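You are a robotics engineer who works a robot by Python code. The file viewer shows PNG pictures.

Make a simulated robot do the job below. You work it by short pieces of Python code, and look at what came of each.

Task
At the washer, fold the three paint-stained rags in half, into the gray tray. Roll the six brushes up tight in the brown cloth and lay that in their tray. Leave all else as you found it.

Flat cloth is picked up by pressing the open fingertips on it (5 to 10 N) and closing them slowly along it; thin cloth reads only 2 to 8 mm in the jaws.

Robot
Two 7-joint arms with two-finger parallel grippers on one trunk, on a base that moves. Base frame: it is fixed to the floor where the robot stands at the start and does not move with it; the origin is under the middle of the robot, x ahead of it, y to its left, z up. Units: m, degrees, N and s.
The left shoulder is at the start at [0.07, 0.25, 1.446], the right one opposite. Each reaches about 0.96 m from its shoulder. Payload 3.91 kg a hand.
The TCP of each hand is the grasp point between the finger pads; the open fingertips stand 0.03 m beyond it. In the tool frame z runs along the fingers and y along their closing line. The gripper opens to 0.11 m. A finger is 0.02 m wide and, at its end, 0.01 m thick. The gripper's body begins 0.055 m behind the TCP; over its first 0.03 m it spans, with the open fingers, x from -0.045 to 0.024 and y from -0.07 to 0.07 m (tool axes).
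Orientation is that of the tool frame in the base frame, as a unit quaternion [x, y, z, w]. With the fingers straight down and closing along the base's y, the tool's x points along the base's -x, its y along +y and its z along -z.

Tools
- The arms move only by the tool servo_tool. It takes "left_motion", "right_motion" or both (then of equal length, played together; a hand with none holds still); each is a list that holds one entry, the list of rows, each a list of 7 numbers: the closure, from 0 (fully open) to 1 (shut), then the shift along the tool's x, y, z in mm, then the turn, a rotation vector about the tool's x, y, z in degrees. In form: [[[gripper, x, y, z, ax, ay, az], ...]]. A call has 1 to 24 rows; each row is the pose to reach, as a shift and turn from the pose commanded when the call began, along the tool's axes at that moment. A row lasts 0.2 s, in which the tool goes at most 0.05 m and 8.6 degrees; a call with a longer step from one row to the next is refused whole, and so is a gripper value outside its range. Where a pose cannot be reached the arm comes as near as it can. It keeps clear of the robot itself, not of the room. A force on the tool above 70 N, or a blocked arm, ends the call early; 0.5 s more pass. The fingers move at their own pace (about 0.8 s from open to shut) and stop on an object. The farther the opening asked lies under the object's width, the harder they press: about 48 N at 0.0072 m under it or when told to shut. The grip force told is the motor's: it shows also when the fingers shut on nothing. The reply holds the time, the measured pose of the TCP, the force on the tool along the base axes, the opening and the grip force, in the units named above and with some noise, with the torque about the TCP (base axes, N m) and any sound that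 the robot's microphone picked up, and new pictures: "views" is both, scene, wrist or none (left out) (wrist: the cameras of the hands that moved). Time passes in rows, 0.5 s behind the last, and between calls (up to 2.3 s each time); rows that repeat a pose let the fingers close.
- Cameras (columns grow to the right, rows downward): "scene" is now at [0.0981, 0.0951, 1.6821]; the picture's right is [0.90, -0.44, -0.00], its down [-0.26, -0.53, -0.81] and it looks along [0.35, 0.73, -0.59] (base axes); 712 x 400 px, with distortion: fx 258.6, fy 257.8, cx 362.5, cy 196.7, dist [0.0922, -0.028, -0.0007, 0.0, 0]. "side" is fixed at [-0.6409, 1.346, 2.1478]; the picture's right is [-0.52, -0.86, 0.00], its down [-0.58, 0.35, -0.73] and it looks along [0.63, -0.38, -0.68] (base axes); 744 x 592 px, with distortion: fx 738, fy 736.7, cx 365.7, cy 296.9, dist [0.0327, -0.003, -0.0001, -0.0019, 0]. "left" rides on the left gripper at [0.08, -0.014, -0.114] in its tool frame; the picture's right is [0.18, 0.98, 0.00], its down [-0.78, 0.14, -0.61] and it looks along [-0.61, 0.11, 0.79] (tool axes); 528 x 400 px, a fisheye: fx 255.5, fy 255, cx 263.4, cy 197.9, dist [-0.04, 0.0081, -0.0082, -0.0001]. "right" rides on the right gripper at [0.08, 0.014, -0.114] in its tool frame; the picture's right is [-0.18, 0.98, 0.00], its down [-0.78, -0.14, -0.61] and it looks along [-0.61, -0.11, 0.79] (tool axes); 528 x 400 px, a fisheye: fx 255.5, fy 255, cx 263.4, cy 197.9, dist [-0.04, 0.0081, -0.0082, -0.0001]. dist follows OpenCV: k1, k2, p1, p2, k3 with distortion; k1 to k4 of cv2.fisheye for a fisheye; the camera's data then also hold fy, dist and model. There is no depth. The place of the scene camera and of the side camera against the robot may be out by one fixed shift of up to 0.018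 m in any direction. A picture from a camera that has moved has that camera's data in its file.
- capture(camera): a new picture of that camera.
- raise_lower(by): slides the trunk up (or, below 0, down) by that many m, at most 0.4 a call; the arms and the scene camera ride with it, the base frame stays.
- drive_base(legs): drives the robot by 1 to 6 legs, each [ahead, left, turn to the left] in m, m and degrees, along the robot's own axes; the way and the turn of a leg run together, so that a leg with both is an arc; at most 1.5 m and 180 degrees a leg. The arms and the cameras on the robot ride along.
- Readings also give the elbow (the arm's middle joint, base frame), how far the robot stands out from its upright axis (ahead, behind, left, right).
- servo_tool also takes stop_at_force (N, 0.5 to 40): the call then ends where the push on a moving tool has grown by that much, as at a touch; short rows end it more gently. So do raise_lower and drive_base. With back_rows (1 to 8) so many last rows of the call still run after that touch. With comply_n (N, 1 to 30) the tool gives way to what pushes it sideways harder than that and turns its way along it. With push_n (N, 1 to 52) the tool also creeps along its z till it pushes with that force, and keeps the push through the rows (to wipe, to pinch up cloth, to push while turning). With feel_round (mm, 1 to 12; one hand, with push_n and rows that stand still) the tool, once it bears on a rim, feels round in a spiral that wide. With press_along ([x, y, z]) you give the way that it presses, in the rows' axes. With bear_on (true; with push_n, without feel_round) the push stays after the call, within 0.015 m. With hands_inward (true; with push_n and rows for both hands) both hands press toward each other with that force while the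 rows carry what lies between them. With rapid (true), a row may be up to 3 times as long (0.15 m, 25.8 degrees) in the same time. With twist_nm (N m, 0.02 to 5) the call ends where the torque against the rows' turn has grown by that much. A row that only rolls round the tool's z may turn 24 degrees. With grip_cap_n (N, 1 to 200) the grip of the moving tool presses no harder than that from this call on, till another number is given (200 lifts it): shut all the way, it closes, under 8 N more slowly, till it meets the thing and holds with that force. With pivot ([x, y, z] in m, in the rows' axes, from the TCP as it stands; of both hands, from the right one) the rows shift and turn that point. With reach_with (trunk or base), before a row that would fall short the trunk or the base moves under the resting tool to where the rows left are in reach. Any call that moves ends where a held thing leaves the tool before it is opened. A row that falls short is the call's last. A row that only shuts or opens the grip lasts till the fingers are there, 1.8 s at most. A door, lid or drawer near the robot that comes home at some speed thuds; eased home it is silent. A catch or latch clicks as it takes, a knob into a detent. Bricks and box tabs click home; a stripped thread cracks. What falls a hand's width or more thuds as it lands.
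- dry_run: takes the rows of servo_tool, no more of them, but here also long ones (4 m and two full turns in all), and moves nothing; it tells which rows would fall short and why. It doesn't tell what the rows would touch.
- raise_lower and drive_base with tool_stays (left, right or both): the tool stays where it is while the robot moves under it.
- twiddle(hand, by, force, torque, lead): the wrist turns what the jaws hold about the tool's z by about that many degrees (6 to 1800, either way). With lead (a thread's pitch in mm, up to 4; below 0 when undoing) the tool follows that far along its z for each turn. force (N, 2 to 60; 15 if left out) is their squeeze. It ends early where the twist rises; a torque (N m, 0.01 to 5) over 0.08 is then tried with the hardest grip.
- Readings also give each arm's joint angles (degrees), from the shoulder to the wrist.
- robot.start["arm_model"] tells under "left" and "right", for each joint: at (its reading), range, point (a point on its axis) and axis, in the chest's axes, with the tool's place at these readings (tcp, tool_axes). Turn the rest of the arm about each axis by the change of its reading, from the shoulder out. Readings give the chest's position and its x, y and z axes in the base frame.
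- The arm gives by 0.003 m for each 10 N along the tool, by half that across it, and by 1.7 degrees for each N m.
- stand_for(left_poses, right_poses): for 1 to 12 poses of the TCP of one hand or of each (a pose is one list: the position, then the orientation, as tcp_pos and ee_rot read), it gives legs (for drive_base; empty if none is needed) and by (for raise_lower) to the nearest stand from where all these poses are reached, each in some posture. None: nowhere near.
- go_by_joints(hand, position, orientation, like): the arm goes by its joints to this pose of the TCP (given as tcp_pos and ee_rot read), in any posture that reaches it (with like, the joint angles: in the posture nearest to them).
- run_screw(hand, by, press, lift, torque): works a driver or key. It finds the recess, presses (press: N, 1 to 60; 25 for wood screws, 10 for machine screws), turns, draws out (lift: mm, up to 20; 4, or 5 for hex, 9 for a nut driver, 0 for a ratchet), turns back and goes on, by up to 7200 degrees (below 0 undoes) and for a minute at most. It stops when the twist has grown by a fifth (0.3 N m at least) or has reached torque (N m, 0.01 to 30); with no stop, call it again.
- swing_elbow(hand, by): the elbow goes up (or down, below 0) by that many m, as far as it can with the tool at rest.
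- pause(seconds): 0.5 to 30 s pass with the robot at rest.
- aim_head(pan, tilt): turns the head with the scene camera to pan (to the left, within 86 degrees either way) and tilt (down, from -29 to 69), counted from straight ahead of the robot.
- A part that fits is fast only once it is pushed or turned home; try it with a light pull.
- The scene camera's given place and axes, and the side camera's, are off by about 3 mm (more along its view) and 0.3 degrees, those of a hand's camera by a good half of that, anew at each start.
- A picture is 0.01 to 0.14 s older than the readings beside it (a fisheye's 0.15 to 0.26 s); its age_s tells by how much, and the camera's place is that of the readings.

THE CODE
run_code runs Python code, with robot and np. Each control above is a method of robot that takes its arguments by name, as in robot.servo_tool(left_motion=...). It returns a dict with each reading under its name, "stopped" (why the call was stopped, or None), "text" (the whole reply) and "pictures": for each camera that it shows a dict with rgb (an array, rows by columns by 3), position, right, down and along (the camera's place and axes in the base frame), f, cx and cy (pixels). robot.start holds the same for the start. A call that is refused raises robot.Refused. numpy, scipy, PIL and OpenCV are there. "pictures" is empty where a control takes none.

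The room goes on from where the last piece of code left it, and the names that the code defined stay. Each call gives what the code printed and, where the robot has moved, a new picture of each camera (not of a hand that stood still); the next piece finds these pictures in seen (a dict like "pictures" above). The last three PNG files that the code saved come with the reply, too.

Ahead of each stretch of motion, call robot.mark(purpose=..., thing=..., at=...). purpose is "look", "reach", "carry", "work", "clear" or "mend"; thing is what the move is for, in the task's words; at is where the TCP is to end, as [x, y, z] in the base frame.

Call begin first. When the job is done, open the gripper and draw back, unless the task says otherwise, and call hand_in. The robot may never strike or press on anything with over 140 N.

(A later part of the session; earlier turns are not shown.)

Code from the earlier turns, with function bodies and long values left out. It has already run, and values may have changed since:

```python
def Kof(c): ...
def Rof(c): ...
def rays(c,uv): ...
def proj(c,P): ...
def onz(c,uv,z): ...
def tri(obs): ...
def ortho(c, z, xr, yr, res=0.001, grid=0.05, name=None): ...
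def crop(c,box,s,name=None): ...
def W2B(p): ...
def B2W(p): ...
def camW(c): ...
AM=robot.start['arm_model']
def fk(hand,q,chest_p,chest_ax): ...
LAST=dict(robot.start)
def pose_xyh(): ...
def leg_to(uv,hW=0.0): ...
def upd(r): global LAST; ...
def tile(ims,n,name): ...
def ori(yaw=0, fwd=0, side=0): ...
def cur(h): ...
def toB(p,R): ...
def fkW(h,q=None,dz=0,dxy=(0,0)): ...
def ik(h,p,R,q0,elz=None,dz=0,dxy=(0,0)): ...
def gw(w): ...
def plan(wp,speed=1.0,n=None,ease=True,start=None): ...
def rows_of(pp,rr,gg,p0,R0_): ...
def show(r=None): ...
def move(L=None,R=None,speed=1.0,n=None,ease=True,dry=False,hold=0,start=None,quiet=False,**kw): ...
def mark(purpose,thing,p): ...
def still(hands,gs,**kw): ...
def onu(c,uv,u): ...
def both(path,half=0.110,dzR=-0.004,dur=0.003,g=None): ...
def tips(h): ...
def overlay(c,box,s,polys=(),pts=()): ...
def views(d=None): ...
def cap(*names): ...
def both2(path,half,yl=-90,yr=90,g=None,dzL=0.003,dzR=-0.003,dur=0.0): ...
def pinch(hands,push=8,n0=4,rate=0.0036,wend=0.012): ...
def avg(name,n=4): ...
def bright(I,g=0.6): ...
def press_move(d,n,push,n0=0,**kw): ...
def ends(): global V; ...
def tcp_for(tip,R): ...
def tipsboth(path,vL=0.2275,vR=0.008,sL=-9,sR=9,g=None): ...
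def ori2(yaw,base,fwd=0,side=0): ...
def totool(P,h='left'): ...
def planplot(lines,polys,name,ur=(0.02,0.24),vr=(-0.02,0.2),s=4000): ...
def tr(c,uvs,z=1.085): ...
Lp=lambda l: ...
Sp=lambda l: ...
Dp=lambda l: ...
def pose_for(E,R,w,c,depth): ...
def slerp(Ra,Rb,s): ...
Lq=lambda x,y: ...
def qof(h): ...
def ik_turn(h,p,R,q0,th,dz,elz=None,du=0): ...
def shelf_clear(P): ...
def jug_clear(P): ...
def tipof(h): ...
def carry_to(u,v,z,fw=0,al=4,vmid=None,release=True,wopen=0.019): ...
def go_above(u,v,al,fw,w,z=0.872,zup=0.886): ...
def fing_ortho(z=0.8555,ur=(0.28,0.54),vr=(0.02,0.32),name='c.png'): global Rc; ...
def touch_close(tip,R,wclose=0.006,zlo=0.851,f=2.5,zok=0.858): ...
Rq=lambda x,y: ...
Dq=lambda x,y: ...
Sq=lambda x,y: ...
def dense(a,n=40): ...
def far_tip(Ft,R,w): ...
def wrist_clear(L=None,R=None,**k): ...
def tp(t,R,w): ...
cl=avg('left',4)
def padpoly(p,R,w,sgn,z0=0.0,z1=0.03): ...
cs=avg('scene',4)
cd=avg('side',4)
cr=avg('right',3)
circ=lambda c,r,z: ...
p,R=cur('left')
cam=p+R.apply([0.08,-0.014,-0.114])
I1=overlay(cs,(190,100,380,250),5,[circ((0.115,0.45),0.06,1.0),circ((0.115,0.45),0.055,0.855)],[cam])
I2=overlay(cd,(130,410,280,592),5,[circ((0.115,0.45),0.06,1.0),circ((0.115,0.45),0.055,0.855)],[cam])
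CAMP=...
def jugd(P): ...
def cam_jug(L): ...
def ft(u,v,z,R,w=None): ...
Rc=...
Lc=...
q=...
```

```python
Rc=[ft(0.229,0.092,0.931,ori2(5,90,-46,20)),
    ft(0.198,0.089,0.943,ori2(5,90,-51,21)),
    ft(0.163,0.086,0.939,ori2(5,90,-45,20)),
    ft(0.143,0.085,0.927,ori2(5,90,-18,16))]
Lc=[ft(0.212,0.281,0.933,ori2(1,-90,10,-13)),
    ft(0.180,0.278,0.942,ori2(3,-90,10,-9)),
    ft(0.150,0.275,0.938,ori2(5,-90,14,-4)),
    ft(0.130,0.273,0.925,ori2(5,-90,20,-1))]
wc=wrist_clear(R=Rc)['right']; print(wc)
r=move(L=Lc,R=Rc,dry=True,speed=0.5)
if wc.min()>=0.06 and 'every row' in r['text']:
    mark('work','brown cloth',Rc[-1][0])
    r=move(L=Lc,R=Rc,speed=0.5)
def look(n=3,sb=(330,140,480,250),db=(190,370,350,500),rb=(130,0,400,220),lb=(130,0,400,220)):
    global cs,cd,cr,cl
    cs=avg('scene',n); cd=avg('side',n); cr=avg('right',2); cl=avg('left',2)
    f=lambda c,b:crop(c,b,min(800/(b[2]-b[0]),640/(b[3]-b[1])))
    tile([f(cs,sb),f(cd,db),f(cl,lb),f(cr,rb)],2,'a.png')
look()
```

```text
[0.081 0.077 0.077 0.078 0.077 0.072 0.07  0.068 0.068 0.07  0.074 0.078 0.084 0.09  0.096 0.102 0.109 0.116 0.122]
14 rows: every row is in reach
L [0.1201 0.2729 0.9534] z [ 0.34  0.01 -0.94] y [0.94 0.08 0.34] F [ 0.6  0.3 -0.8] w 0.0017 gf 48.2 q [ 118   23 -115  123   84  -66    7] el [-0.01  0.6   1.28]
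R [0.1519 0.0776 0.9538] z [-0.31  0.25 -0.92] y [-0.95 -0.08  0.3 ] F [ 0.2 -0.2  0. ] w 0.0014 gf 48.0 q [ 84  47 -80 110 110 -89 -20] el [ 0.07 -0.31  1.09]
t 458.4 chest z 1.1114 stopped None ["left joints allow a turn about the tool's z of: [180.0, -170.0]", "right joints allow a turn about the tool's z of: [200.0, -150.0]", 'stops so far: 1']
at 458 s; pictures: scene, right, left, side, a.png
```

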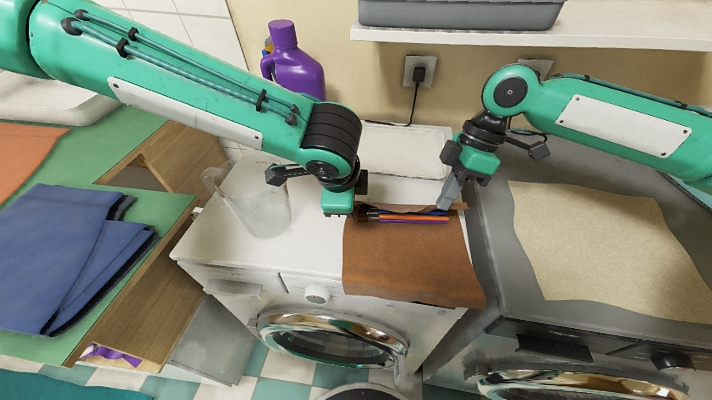

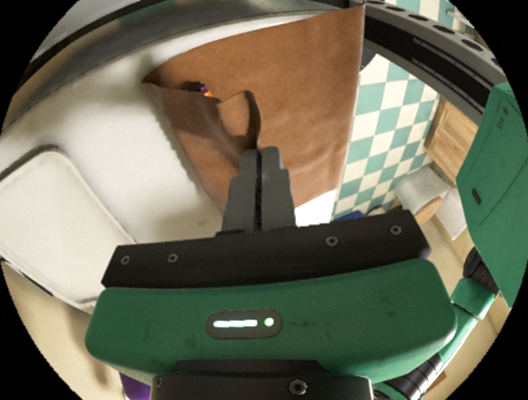

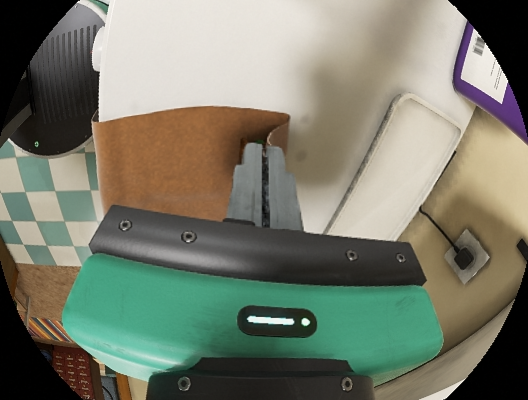

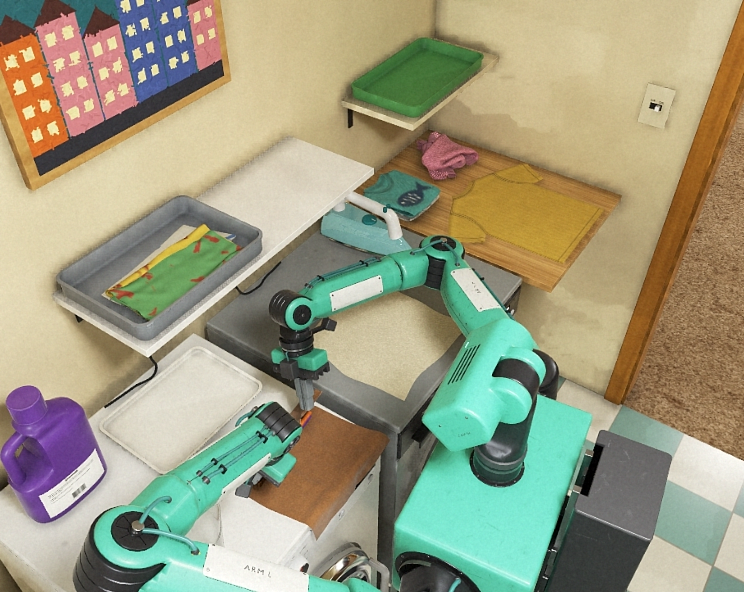

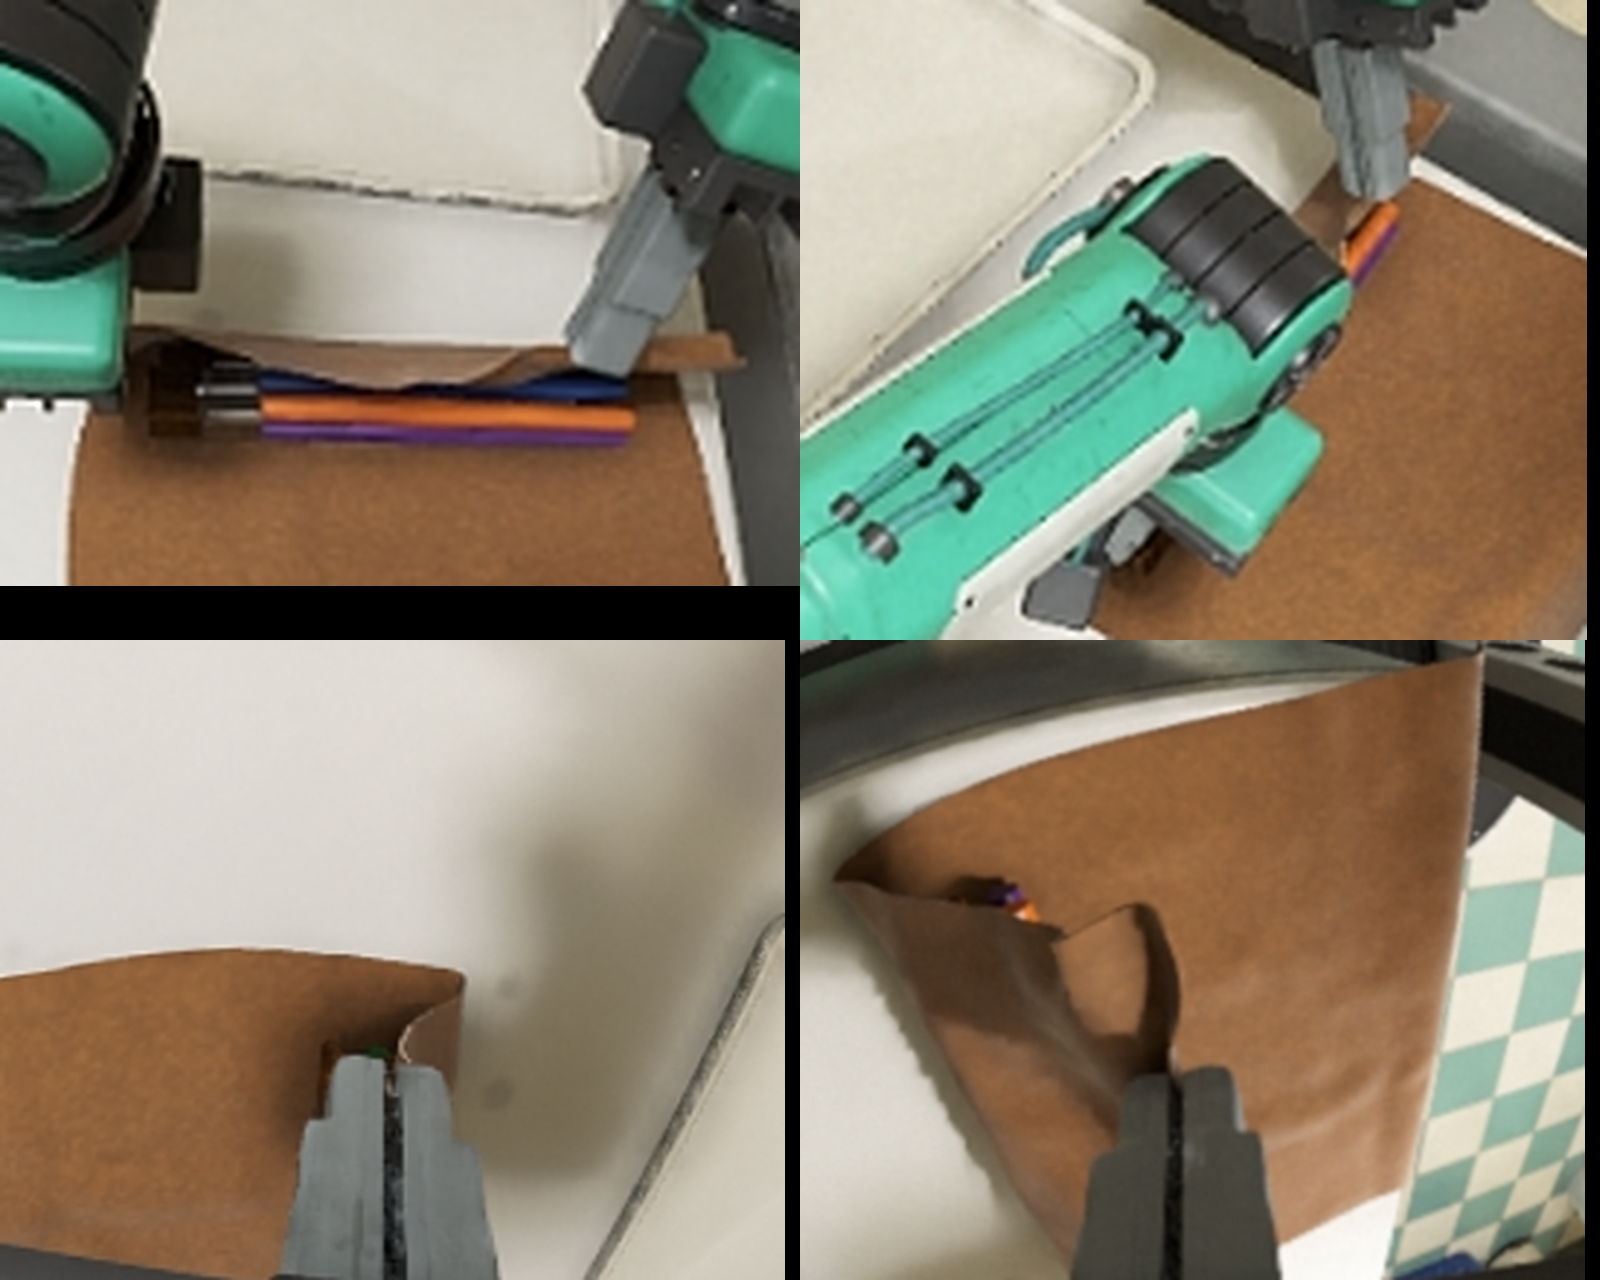

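```python
AL=5.0
ax=np.array([-np.sin(np.radians(AL)),np.cos(np.radians(AL)),0])
def hp(h,C,fwd,s,side=10,over=0.012,al=AL,rad=0.0):
    # hand pose about the roll axis: C centre of roll, s offset along axis, fingertip overshoot 'over' past the axis
    R=ori2(al,-90 if h=='left' else 90,fwd,-side if h=='left' else side)
    a=np.array([-np.sin(np.radians(al)),np.cos(np.radians(al)),0])
    z=R.apply([0,0,1]); k=np.cos(np.radians(side))
    tip=np.array(C)+a*s+z*over/k
    return tcp_for(tip,R),R
for dz in (0.1,0.2,0.3):
  for C in ((0.13,0.151,0.93),(0.165,0.154,0.93)):
    print('dz',dz,C)
    for h,s in (('left',0.06),('right',-0.06)):
        q=LAST[h+'_joint angles']; out=[]
        for f in (-45,0,45,60):
            p,R=hp(h,C,f,s); q,e,el=ik(h,p,R,q,(1.25 if h=='left' else 1.15)+dz*0.5,dz); P,_=fkW(h,q,dz)
            out.append(f"{f}: J4 {q[3]:.0f} J6 {q[5]:.0f} J7 {q[6]:.0f} e{e} sh{shelf_clear(P)} jug{jug_clear(P)}")
        print('  ',h,' | '.join(out))
print(AM['left']['range'],AM['right']['range'])
```

```text
dz 0.1 (0.13, 0.151, 0.93)
   left -45: J4 78 J6 -76 J7 -51 e0.0 sh0.096 jug0.164 | 0: J4 109 J6 -53 J7 -7 e0.0 sh0.212 jug0.182 | 45: J4 127 J6 -72 J7 44 e0.0 sh0.315 jug0.169 | 60: J4 128 J6 -85 J7 56 e0.0 sh0.305 jug0.162
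   right -45: J4 91 J6 -88 J7 -35 e0.0 sh0.095 jug0.342 | 0: J4 120 J6 -70 J7 -12 e0.0 sh0.195 jug0.345 | 45: J4 139 J6 -76 J7 22 e0.0 sh0.252 jug0.357 | 60: J4 140 J6 -87 J7 33 e0.0 sh0.229 jug0.361
dz 0.1 (0.165, 0.154, 0.93)
   left -45: J4 69 J6 -81 J7 -53 e0.0 sh0.077 jug0.168 | 0: J4 103 J6 -53 J7 -13 e0.0 sh0.178 jug0.181 | 45: J4 123 J6 -67 J7 40 e0.0 sh0.303 jug0.16 | 60: J4 124 J6 -80 J7 53 e0.0 sh0.299 jug0.152
   right -45: J4 83 J6 -91 J7 -39 e0.0 sh0.079 jug0.355 | 0: J4 114 J6 -71 J7 -17 e0.0 sh0.16 jug0.349 | 45: J4 134 J6 -72 J7 18 e0.0 sh0.252 jug0.344 | 60: J4 136 J6 -81 J7 30 e0.0 sh0.238 jug0.353
dz 0.2 (0.13, 0.151, 0.93)
   left -45: J4 70 J6 -72 J7 -57 e0.0 sh0.099 jug0.171 | 0: J4 104 J6 -44 J7 -4 e0.0 sh0.215 jug0.186 | 45: J4 119 J6 -69 J7 56 e0.0 sh0.291 jug0.183 | 60: J4 118 J6 -86 J7 65 e0.0001 sh0.279 jug0.178
   right -45: J4 83 J6 -82 J7 -42 e0.0 sh0.091 jug0.352 | 0: J4 115 J6 -63 J7 -12 e0.0 sh0.195 jug0.347 | 45: J4 130 J6 -73 J7 30 e0.0 sh0.241 jug0.358 | 60: J4 129 J6 -87 J7 43 e0.0 sh0.215 jug0.362
dz 0.2 (0.165, 0.154, 0.93)
   left -45: J4 61 J6 -78 J7 -58 e0.0001 sh0.07 jug0.181 | 0: J4 98 J6 -44 J7 -12 e0.0 sh0.182 jug0.181 | 45: J4 115 J6 -65 J7 52 e0.0 sh0.285 jug0.172 | 60: J4 114 J6 -80 J7 63 e0.0 sh0.28 jug0.162
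   right -45: J4 75 J6 -86 J7 -46 e0.0 sh0.06 jug0.369 | 0: J4 109 J6 -63 J7 -18 e0.0 sh0.16 jug0.351 | 45: J4 126 J6 -68 J7 26 e0.0 sh0.244 jug0.345 | 60: J4 125 J6 -80 J7 39 e0.0 sh0.223 jug0.35
dz 0.3 (0.13, 0.151, 0.93)
   left -45: J4 57 J6 -72 J7 -62 e0.0001 sh0.098 jug0.176 | 0: J4 95 J6 -34 J7 -2 e0.0 sh0.215 jug0.181 | 45: J4 108 J6 -68 J7 60 e0.0001 sh0.287 jug0.189 | 60: J4 105 J6 -85 J7 58 e0.0002 sh0.303 jug0.17
   right -45: J4 72 J6 -78 J7 -50 e0.0 sh0.086 jug0.349 | 0: J4 106 J6 -55 J7 -13 e0.0 sh0.198 jug0.344 | 45: J4 118 J6 -69 J7 39 e0.0 sh0.235 jug0.358 | 60: J4 115 J6 -85 J7 54 e0.0 sh0.212 jug0.363
dz 0.3 (0.165, 0.154, 0.93)
   left -45: J4 46 J6 -79 J7 -64 e0.0002 sh0.073 jug0.187 | 0: J4 89 J6 -34 J7 -12 e0.0 sh0.18 jug0.182 | 45: J4 103 J6 -63 J7 59 e0.0001 sh0.276 jug0.171 | 60: J4 101 J6 -79 J7 58 e0.0002 sh0.291 jug0.16
   right -45: J4 63 J6 -81 J7 -55 e0.0 sh0.064 jug0.358 | 0: J4 100 J6 -55 J7 -19 e0.0 sh0.156 jug0.352 | 45: J4 114 J6 -64 J7 35 e0.0 sh0.238 jug0.345 | 60: J4 111 J6 -79 J7 50 e0.0 sh0.217 jug0.35
[[-66.0, 170.0], [-23.0, 147.0], [-147.0, 147.0], [2.0, 144.0], [-164.0, 164.0], [-115.0, 115.0], [-172.0, 172.0]] [[-66.0, 170.0], [-23.0, 147.0], [-147.0, 147.0], [2.0, 144.0], [-164.0, 164.0], [-115.0, 115.0], [-172.0, 172.0]]
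at 458 s; pictures: none, as the robot has not moved
```

```python
Rc=[ft(0.126,0.084,0.903,ori2(5,90,10,12)), ft(0.120,0.083,0.869,ori2(5,90,36,8))]
Lc=[ft(0.114,0.272,0.903,ori2(5,-90,28,2)), ft(0.109,0.272,0.876,ori2(5,-90,36,4))]
mark('work','brown cloth',Rc[-1][0])
r=upd(robot.raise_lower(by=0.18,tool_stays='both')); show(r)
print(cam_jug(Lc))
r=move(L=Lc,R=Rc,dry=True,speed=0.6)
if 'every row' in r['text']:
    r=move(L=Lc,R=Rc,speed=0.6)
look(sb=(330,170,480,280))
```

```text
L [0.1194 0.2723 0.953 ] z [ 0.34  0.01 -0.94] y [0.94 0.08 0.34] F [ 0.1 -0.  -0.9] w 0.0017 gf 47.9 q [ 100   17 -127  118   59  -59   20] el [0.04 0.57 1.35]
R [0.1516 0.0773 0.9534] z [-0.31  0.25 -0.92] y [-0.95 -0.08  0.3 ] F [ 0.3 -0.  -0.3] w 0.0014 gf 47.9 q [ 71  45 -89 106  96 -75 -28] el [ 0.06 -0.3   1.19]
t 461.5 chest z 1.2886 stopped None ['stops so far: 1']
[0.053 0.055 0.058 0.064 0.072]
14 rows: every row is in reach
L [0.0921 0.2683 0.9007] z [ 0.58  0.12 -0.81] y [0.81 0.07 0.59] F [ 0.3  0.9 -1. ] w 0.0017 gf 48.5 q [  86   13 -128  120   33  -80   35] el [0.05 0.55 1.25]
R [0.1028 0.078  0.894 ] z [ 0.56  0.19 -0.8 ] y [-0.81 -0.07 -0.58] F [ 0.1 -0.3 -0.3] w 0.0014 gf 47.8 q [  57   47 -101  130   12  -74    8] el [ 0.02 -0.32  1.13]
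t 464.8 chest z 1.2906 stopped None ["left joints allow a turn about the tool's z of: [230.0, -240.0]", "right joints allow a turn about the tool's z of: [260.0, -220.0]", 'stops so far: 1']
at 465 s; pictures: scene, right, left, side, a.png
```

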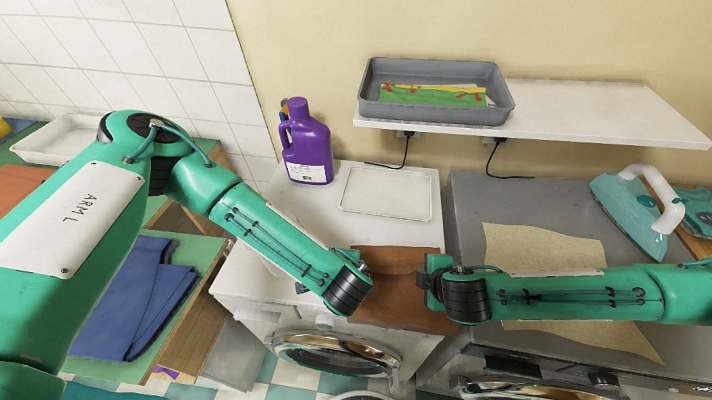

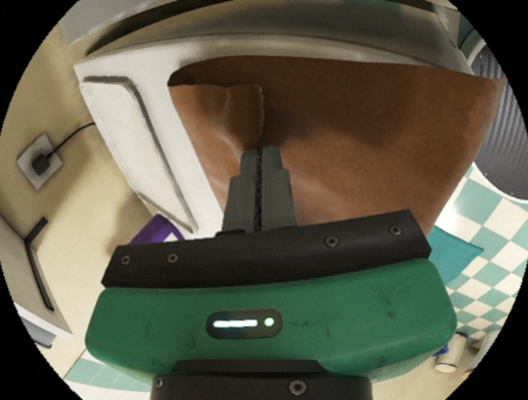

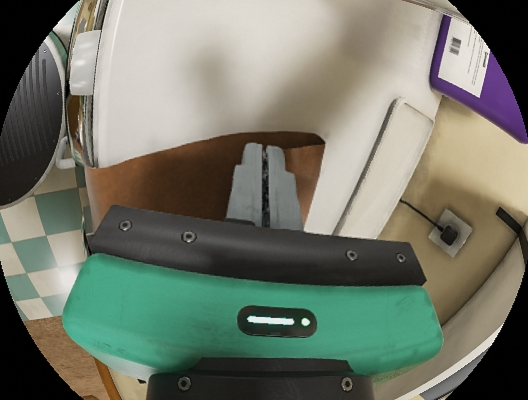

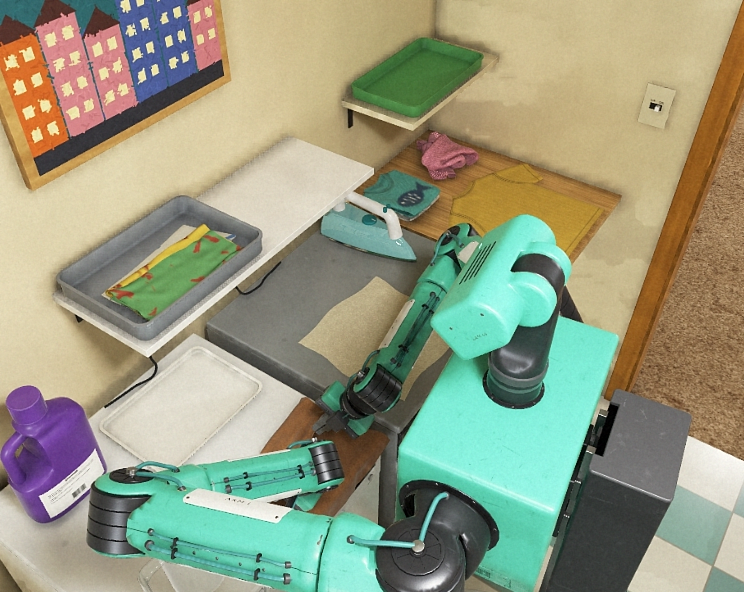

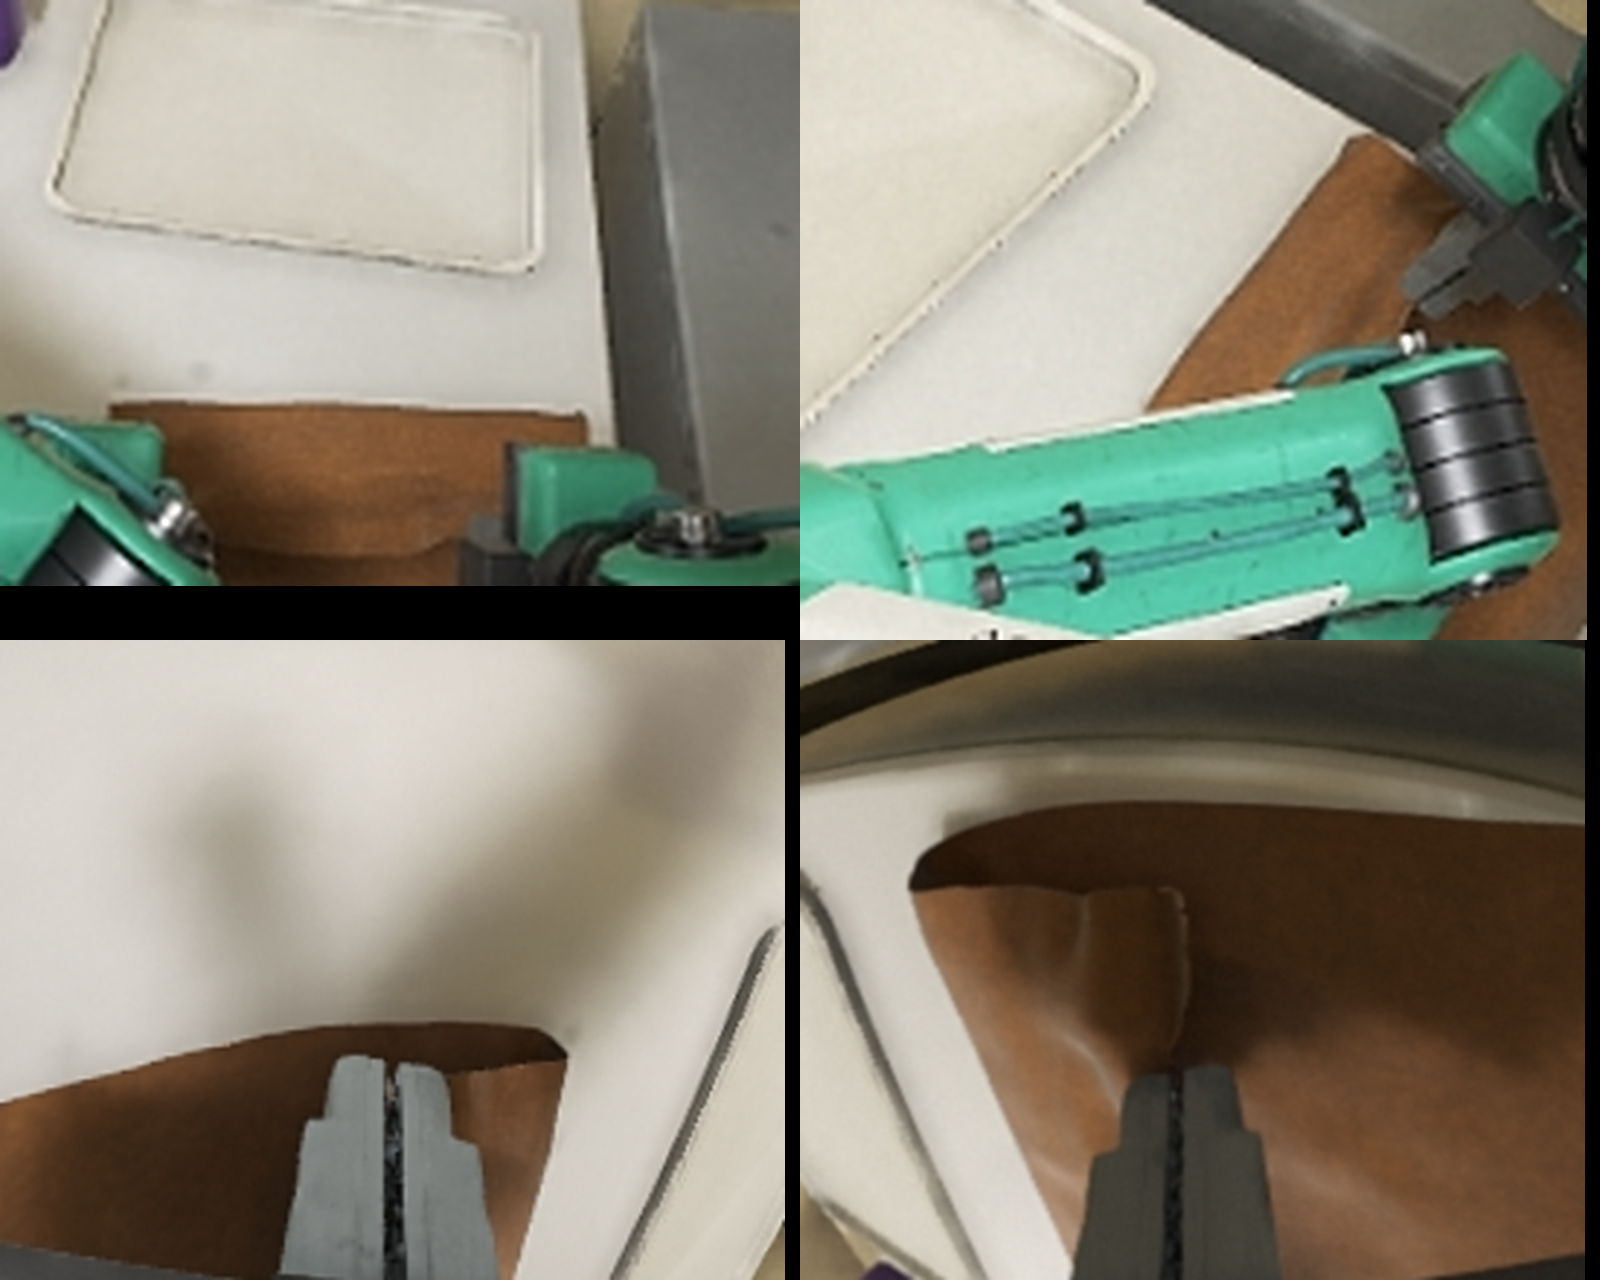

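```python
C0=np.array([0.1655,0.154,0.8625]); DL=np.array([0,0,0.006])
SD=9
Rg=lambda h,f,side=SD,al=AL: ori2(al,-90 if h=='left' else 90,f,-side if h=='left' else side)
tL=C0+ax*0.055+DL; tR=C0-ax*0.055
Lc=[ft(0.108,0.272,0.877,ori2(5,-90,36,4),0.018), ft(0.094,0.270,0.893,ori2(5,-90,36,3),0.026), ft(0.118,0.243,0.928,ori2(5,-90,18,-3),0.05), ft(tL[0],tL[1],0.915,Rg('left',0),0.072)]
Rc=[ft(0.119,0.083,0.870,ori2(5,90,36,8),0.018), ft(0.106,0.081,0.885,ori2(5,90,36,8),0.026), ft(0.130,0.088,0.920,ori2(5,90,18,9),0.05), ft(tR[0],tR[1],0.909,Rg('right',0),0.072)]
print(cam_jug(Lc))
r=move(L=Lc,R=Rc,dry=True,speed=0.7)
if 'every row' in r['text']:
    mark('clear','brown cloth',Rc[0][0])
    move(L=Lc[:1],R=Rc[:1],n=2,ease=False,quiet=True)
    mark('reach','brushes in the brown cloth',Rc[-1][0])
    r=move(L=Lc[1:],R=Rc[1:],speed=0.7)
look(sb=(330,210,470,320),rb=(100,0,420,240),lb=(100,0,420,240))
```

```text
[0.08  0.078 0.075 0.073 0.072 0.071 0.069 0.063 0.058 0.055 0.055]
10 rows: every row is in reach
L [0.1596 0.2131 0.9451] z [ 0.02 -0.15 -0.99] y [1.   0.09 0.  ] F [ 0.6  0.1 -0.7] w 0.0725 gf 0.1 q [  89   16 -112   99   86  -59  -10] el [0.05 0.57 1.28]
R [0.1706 0.0938 0.939 ] z [-0.01  0.16 -0.99] y [-1.   -0.08 -0.  ] F [-0.  -0.5 -0.3] w 0.0705 gf 0.0 q [ 71  43 -91 110  74 -73 -18] el [ 0.07 -0.29  1.19]
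t 468.3 chest z 1.2908 stopped None ["left joints allow a turn about the tool's z of: [160.0, -180.0]", "right joints allow a turn about the tool's z of: [210.0, -150.0]", 'stops so far: 1']
at 468 s; pictures: scene, right, left, side, a.png
```

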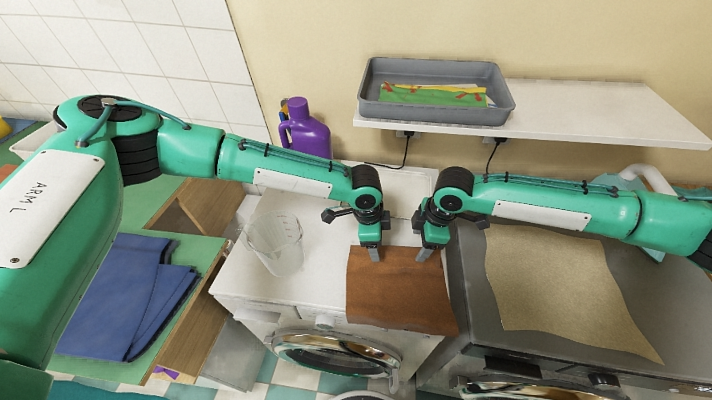

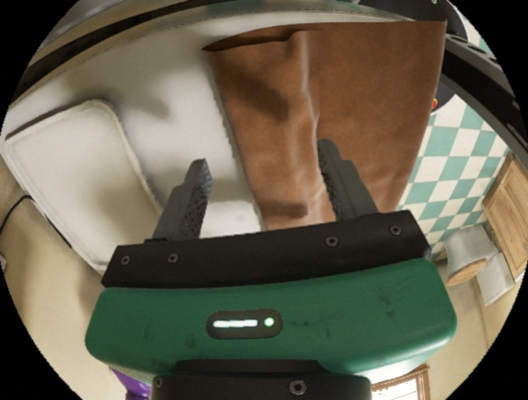

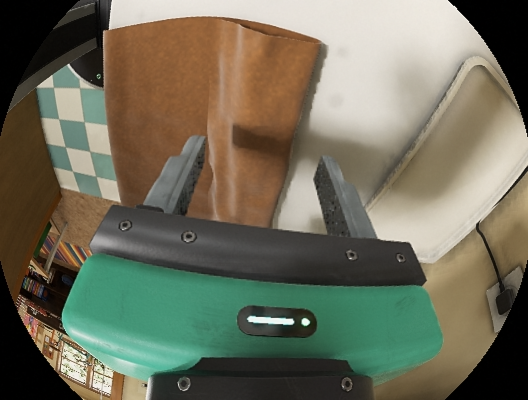

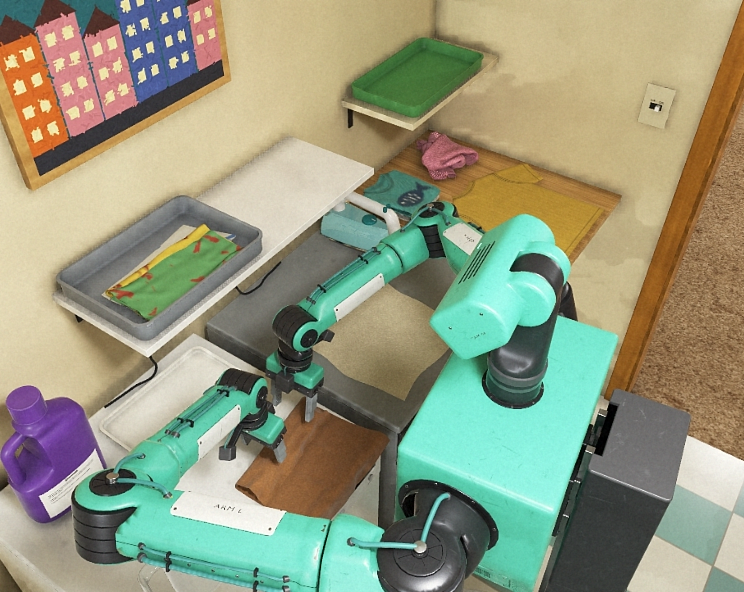

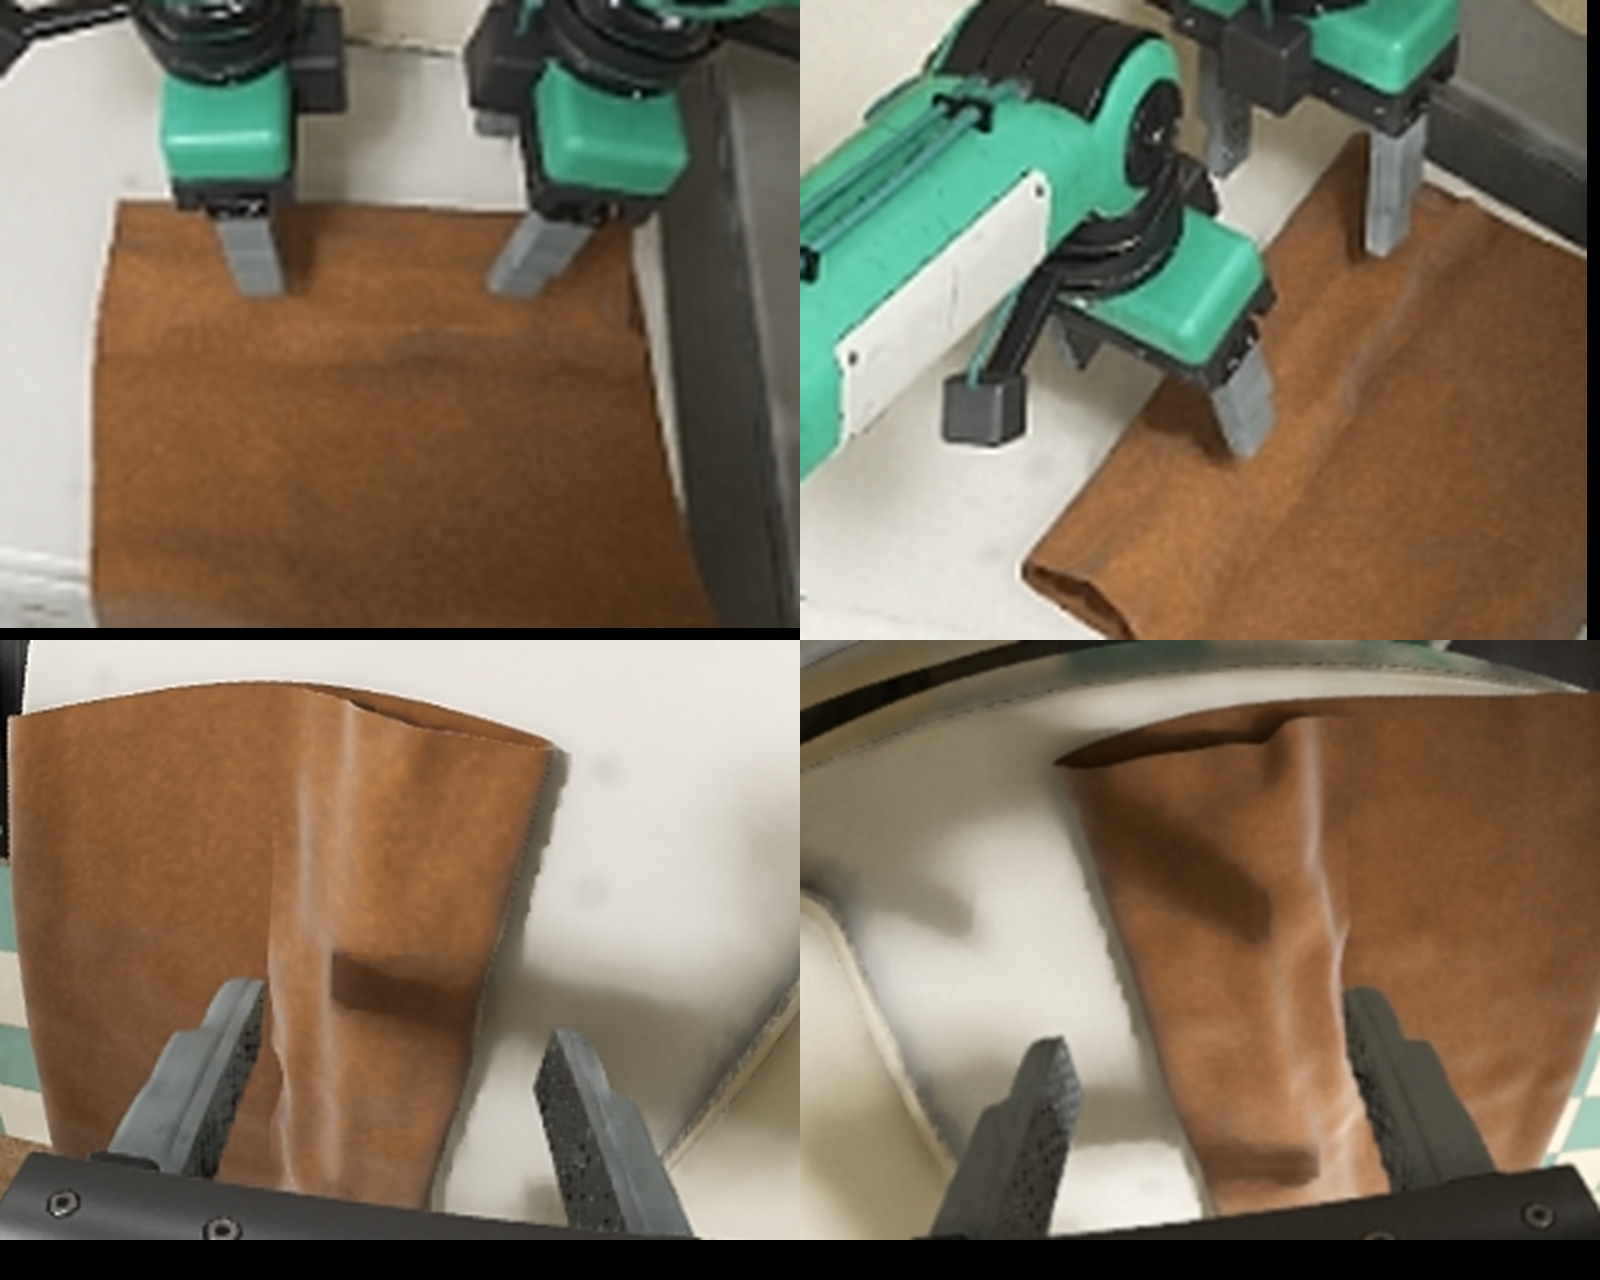

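```python
I1=ortho(cl,0.869,(0.05,0.25),(0.0,0.32),0.0004,0.02); I2=ortho(cr,0.863,(0.05,0.25),(0.0,0.32),0.0004,0.02)
I3=ortho(cs,0.863,(0.05,0.25),(0.0,0.32),0.0004,0.02); I4=ortho(cd,0.863,(0.05,0.25),(0.0,0.32),0.0004,0.02)
tile([I1,I2,I3,I4],2,'a.png')
```

```text
at 468 s; pictures: a.png
```

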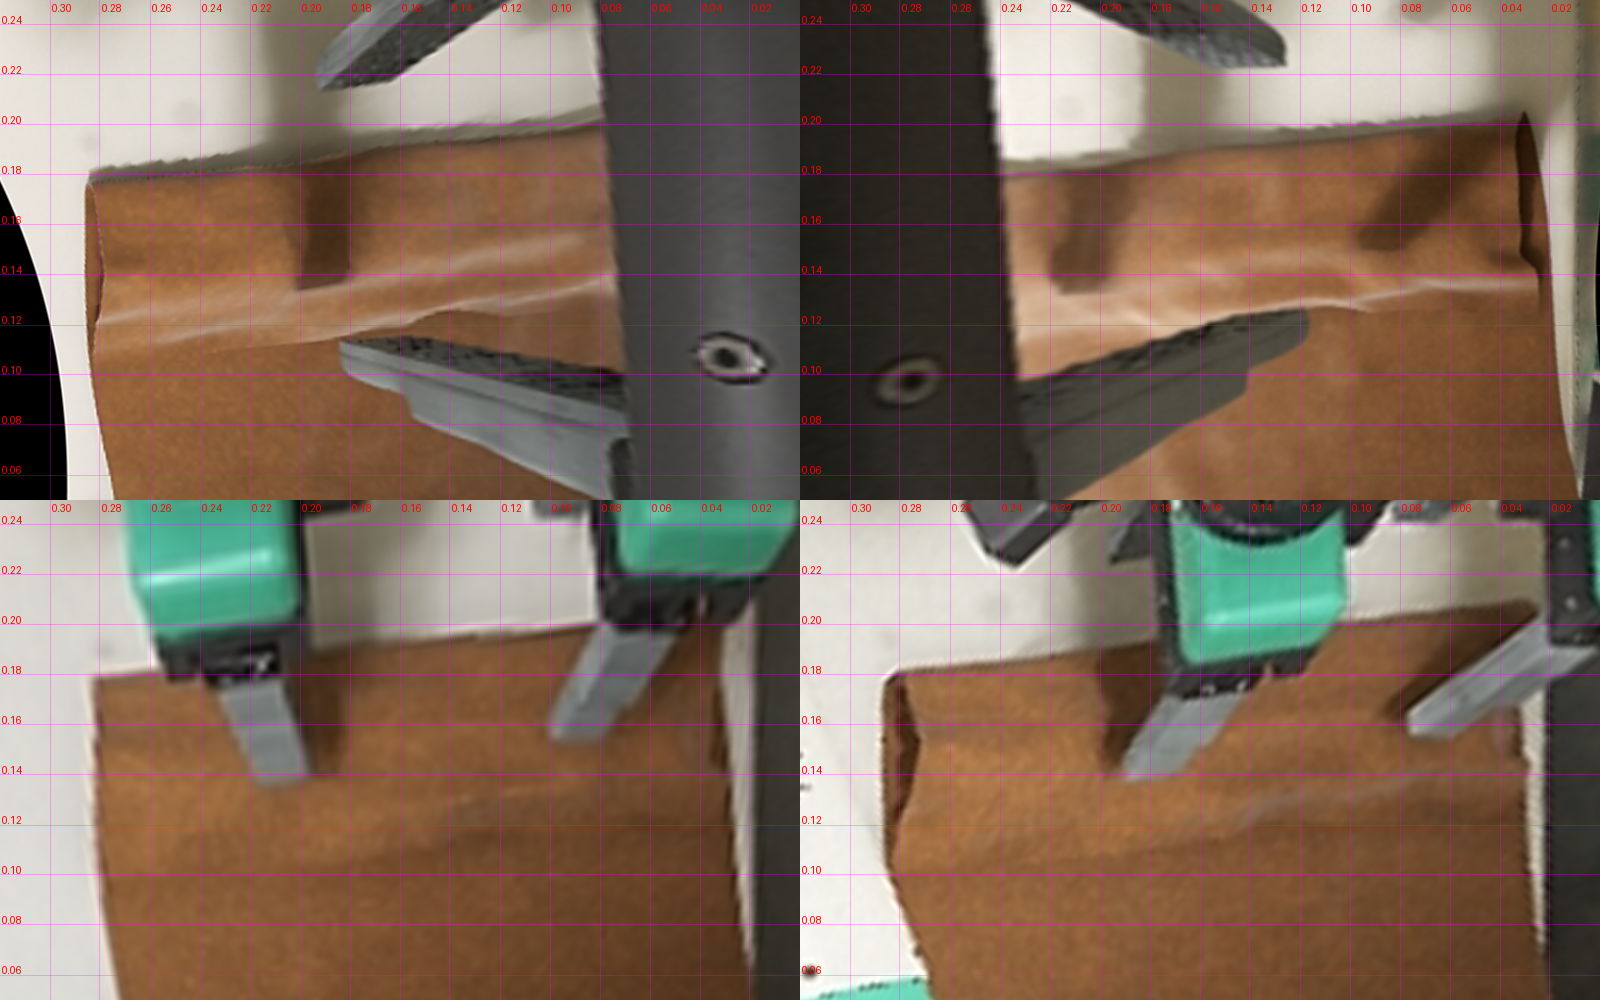

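```python
gL=np.array([0.1605,0.209]); gR=np.array([0.1697,0.099])
Lc=[ft(*gL,0.888,Rg('left',0),0.060), ft(*gL,0.8635,Rg('left',0),0.059)]
Rc=[ft(*gR,0.882,Rg('right',0),0.060), ft(*gR,0.8575,Rg('right',0),0.059)]
mark('reach','brushes in the brown cloth',Rc[-1][0])
r=move(L=Lc,R=Rc,n=7,hold=1)
r=move(L=[ft(*gL,0.8555,Rg('left',0))],R=[ft(*gR,0.8495,Rg('right',0))],n=8,ease=False,stop_at_force=2.5)
print(tipof('left'),tipof('right'))
look(sb=(330,210,470,320),rb=(100,0,420,240),lb=(100,0,420,240))
```

```text
L [0.1604 0.2138 0.8929] z [ 0.01 -0.15 -0.99] y [ 1.    0.09 -0.  ] F [ 0.1 -0.1 -0.8] w 0.0586 gf 0.1 q [  85   15 -115   95   84  -55  -11] el [0.05 0.56 1.25]
R [0.1702 0.0947 0.887 ] z [-0.01  0.15 -0.99] y [-1.   -0.09 -0.  ] F [-0.2 -0.4 -0.1] w 0.0586 gf 0.0 q [ 66  41 -93 106  70 -69 -20] el [ 0.06 -0.28  1.16]
t 470.1 chest z 1.2905 stopped None ["left joints allow a turn about the tool's z of: [160.0, -190.0]", "right joints allow a turn about the tool's z of: [200.0, -150.0]", 'stops so far: 1']
L [0.1601 0.2141 0.8852] z [ 0.01 -0.16 -0.99] y [ 1.    0.09 -0.  ] F [ 0.4 -0.4 -0.3] w 0.0586 gf 0.0 q [  84   15 -115   95   83  -55  -11] el [0.05 0.56 1.24]
R [0.1701 0.0939 0.8793] z [-0.02  0.15 -0.99] y [-1.   -0.09  0.  ] F [0.  0.  0.7] w 0.0586 gf 0.2 q [ 66  41 -93 106  70 -69 -20] el [ 0.06 -0.28  1.16]
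t 472.0 chest z 1.2905 stopped None ["left joints allow a turn about the tool's z of: [160.0, -190.0]", "right joints allow a turn about the tool's z of: [200.0, -150.0]", 'stops so far: 1']
[0.1604 0.2092 0.8556] [0.1696 0.0985 0.8497]
at 472 s; pictures: scene, right, left, side, a.png
```

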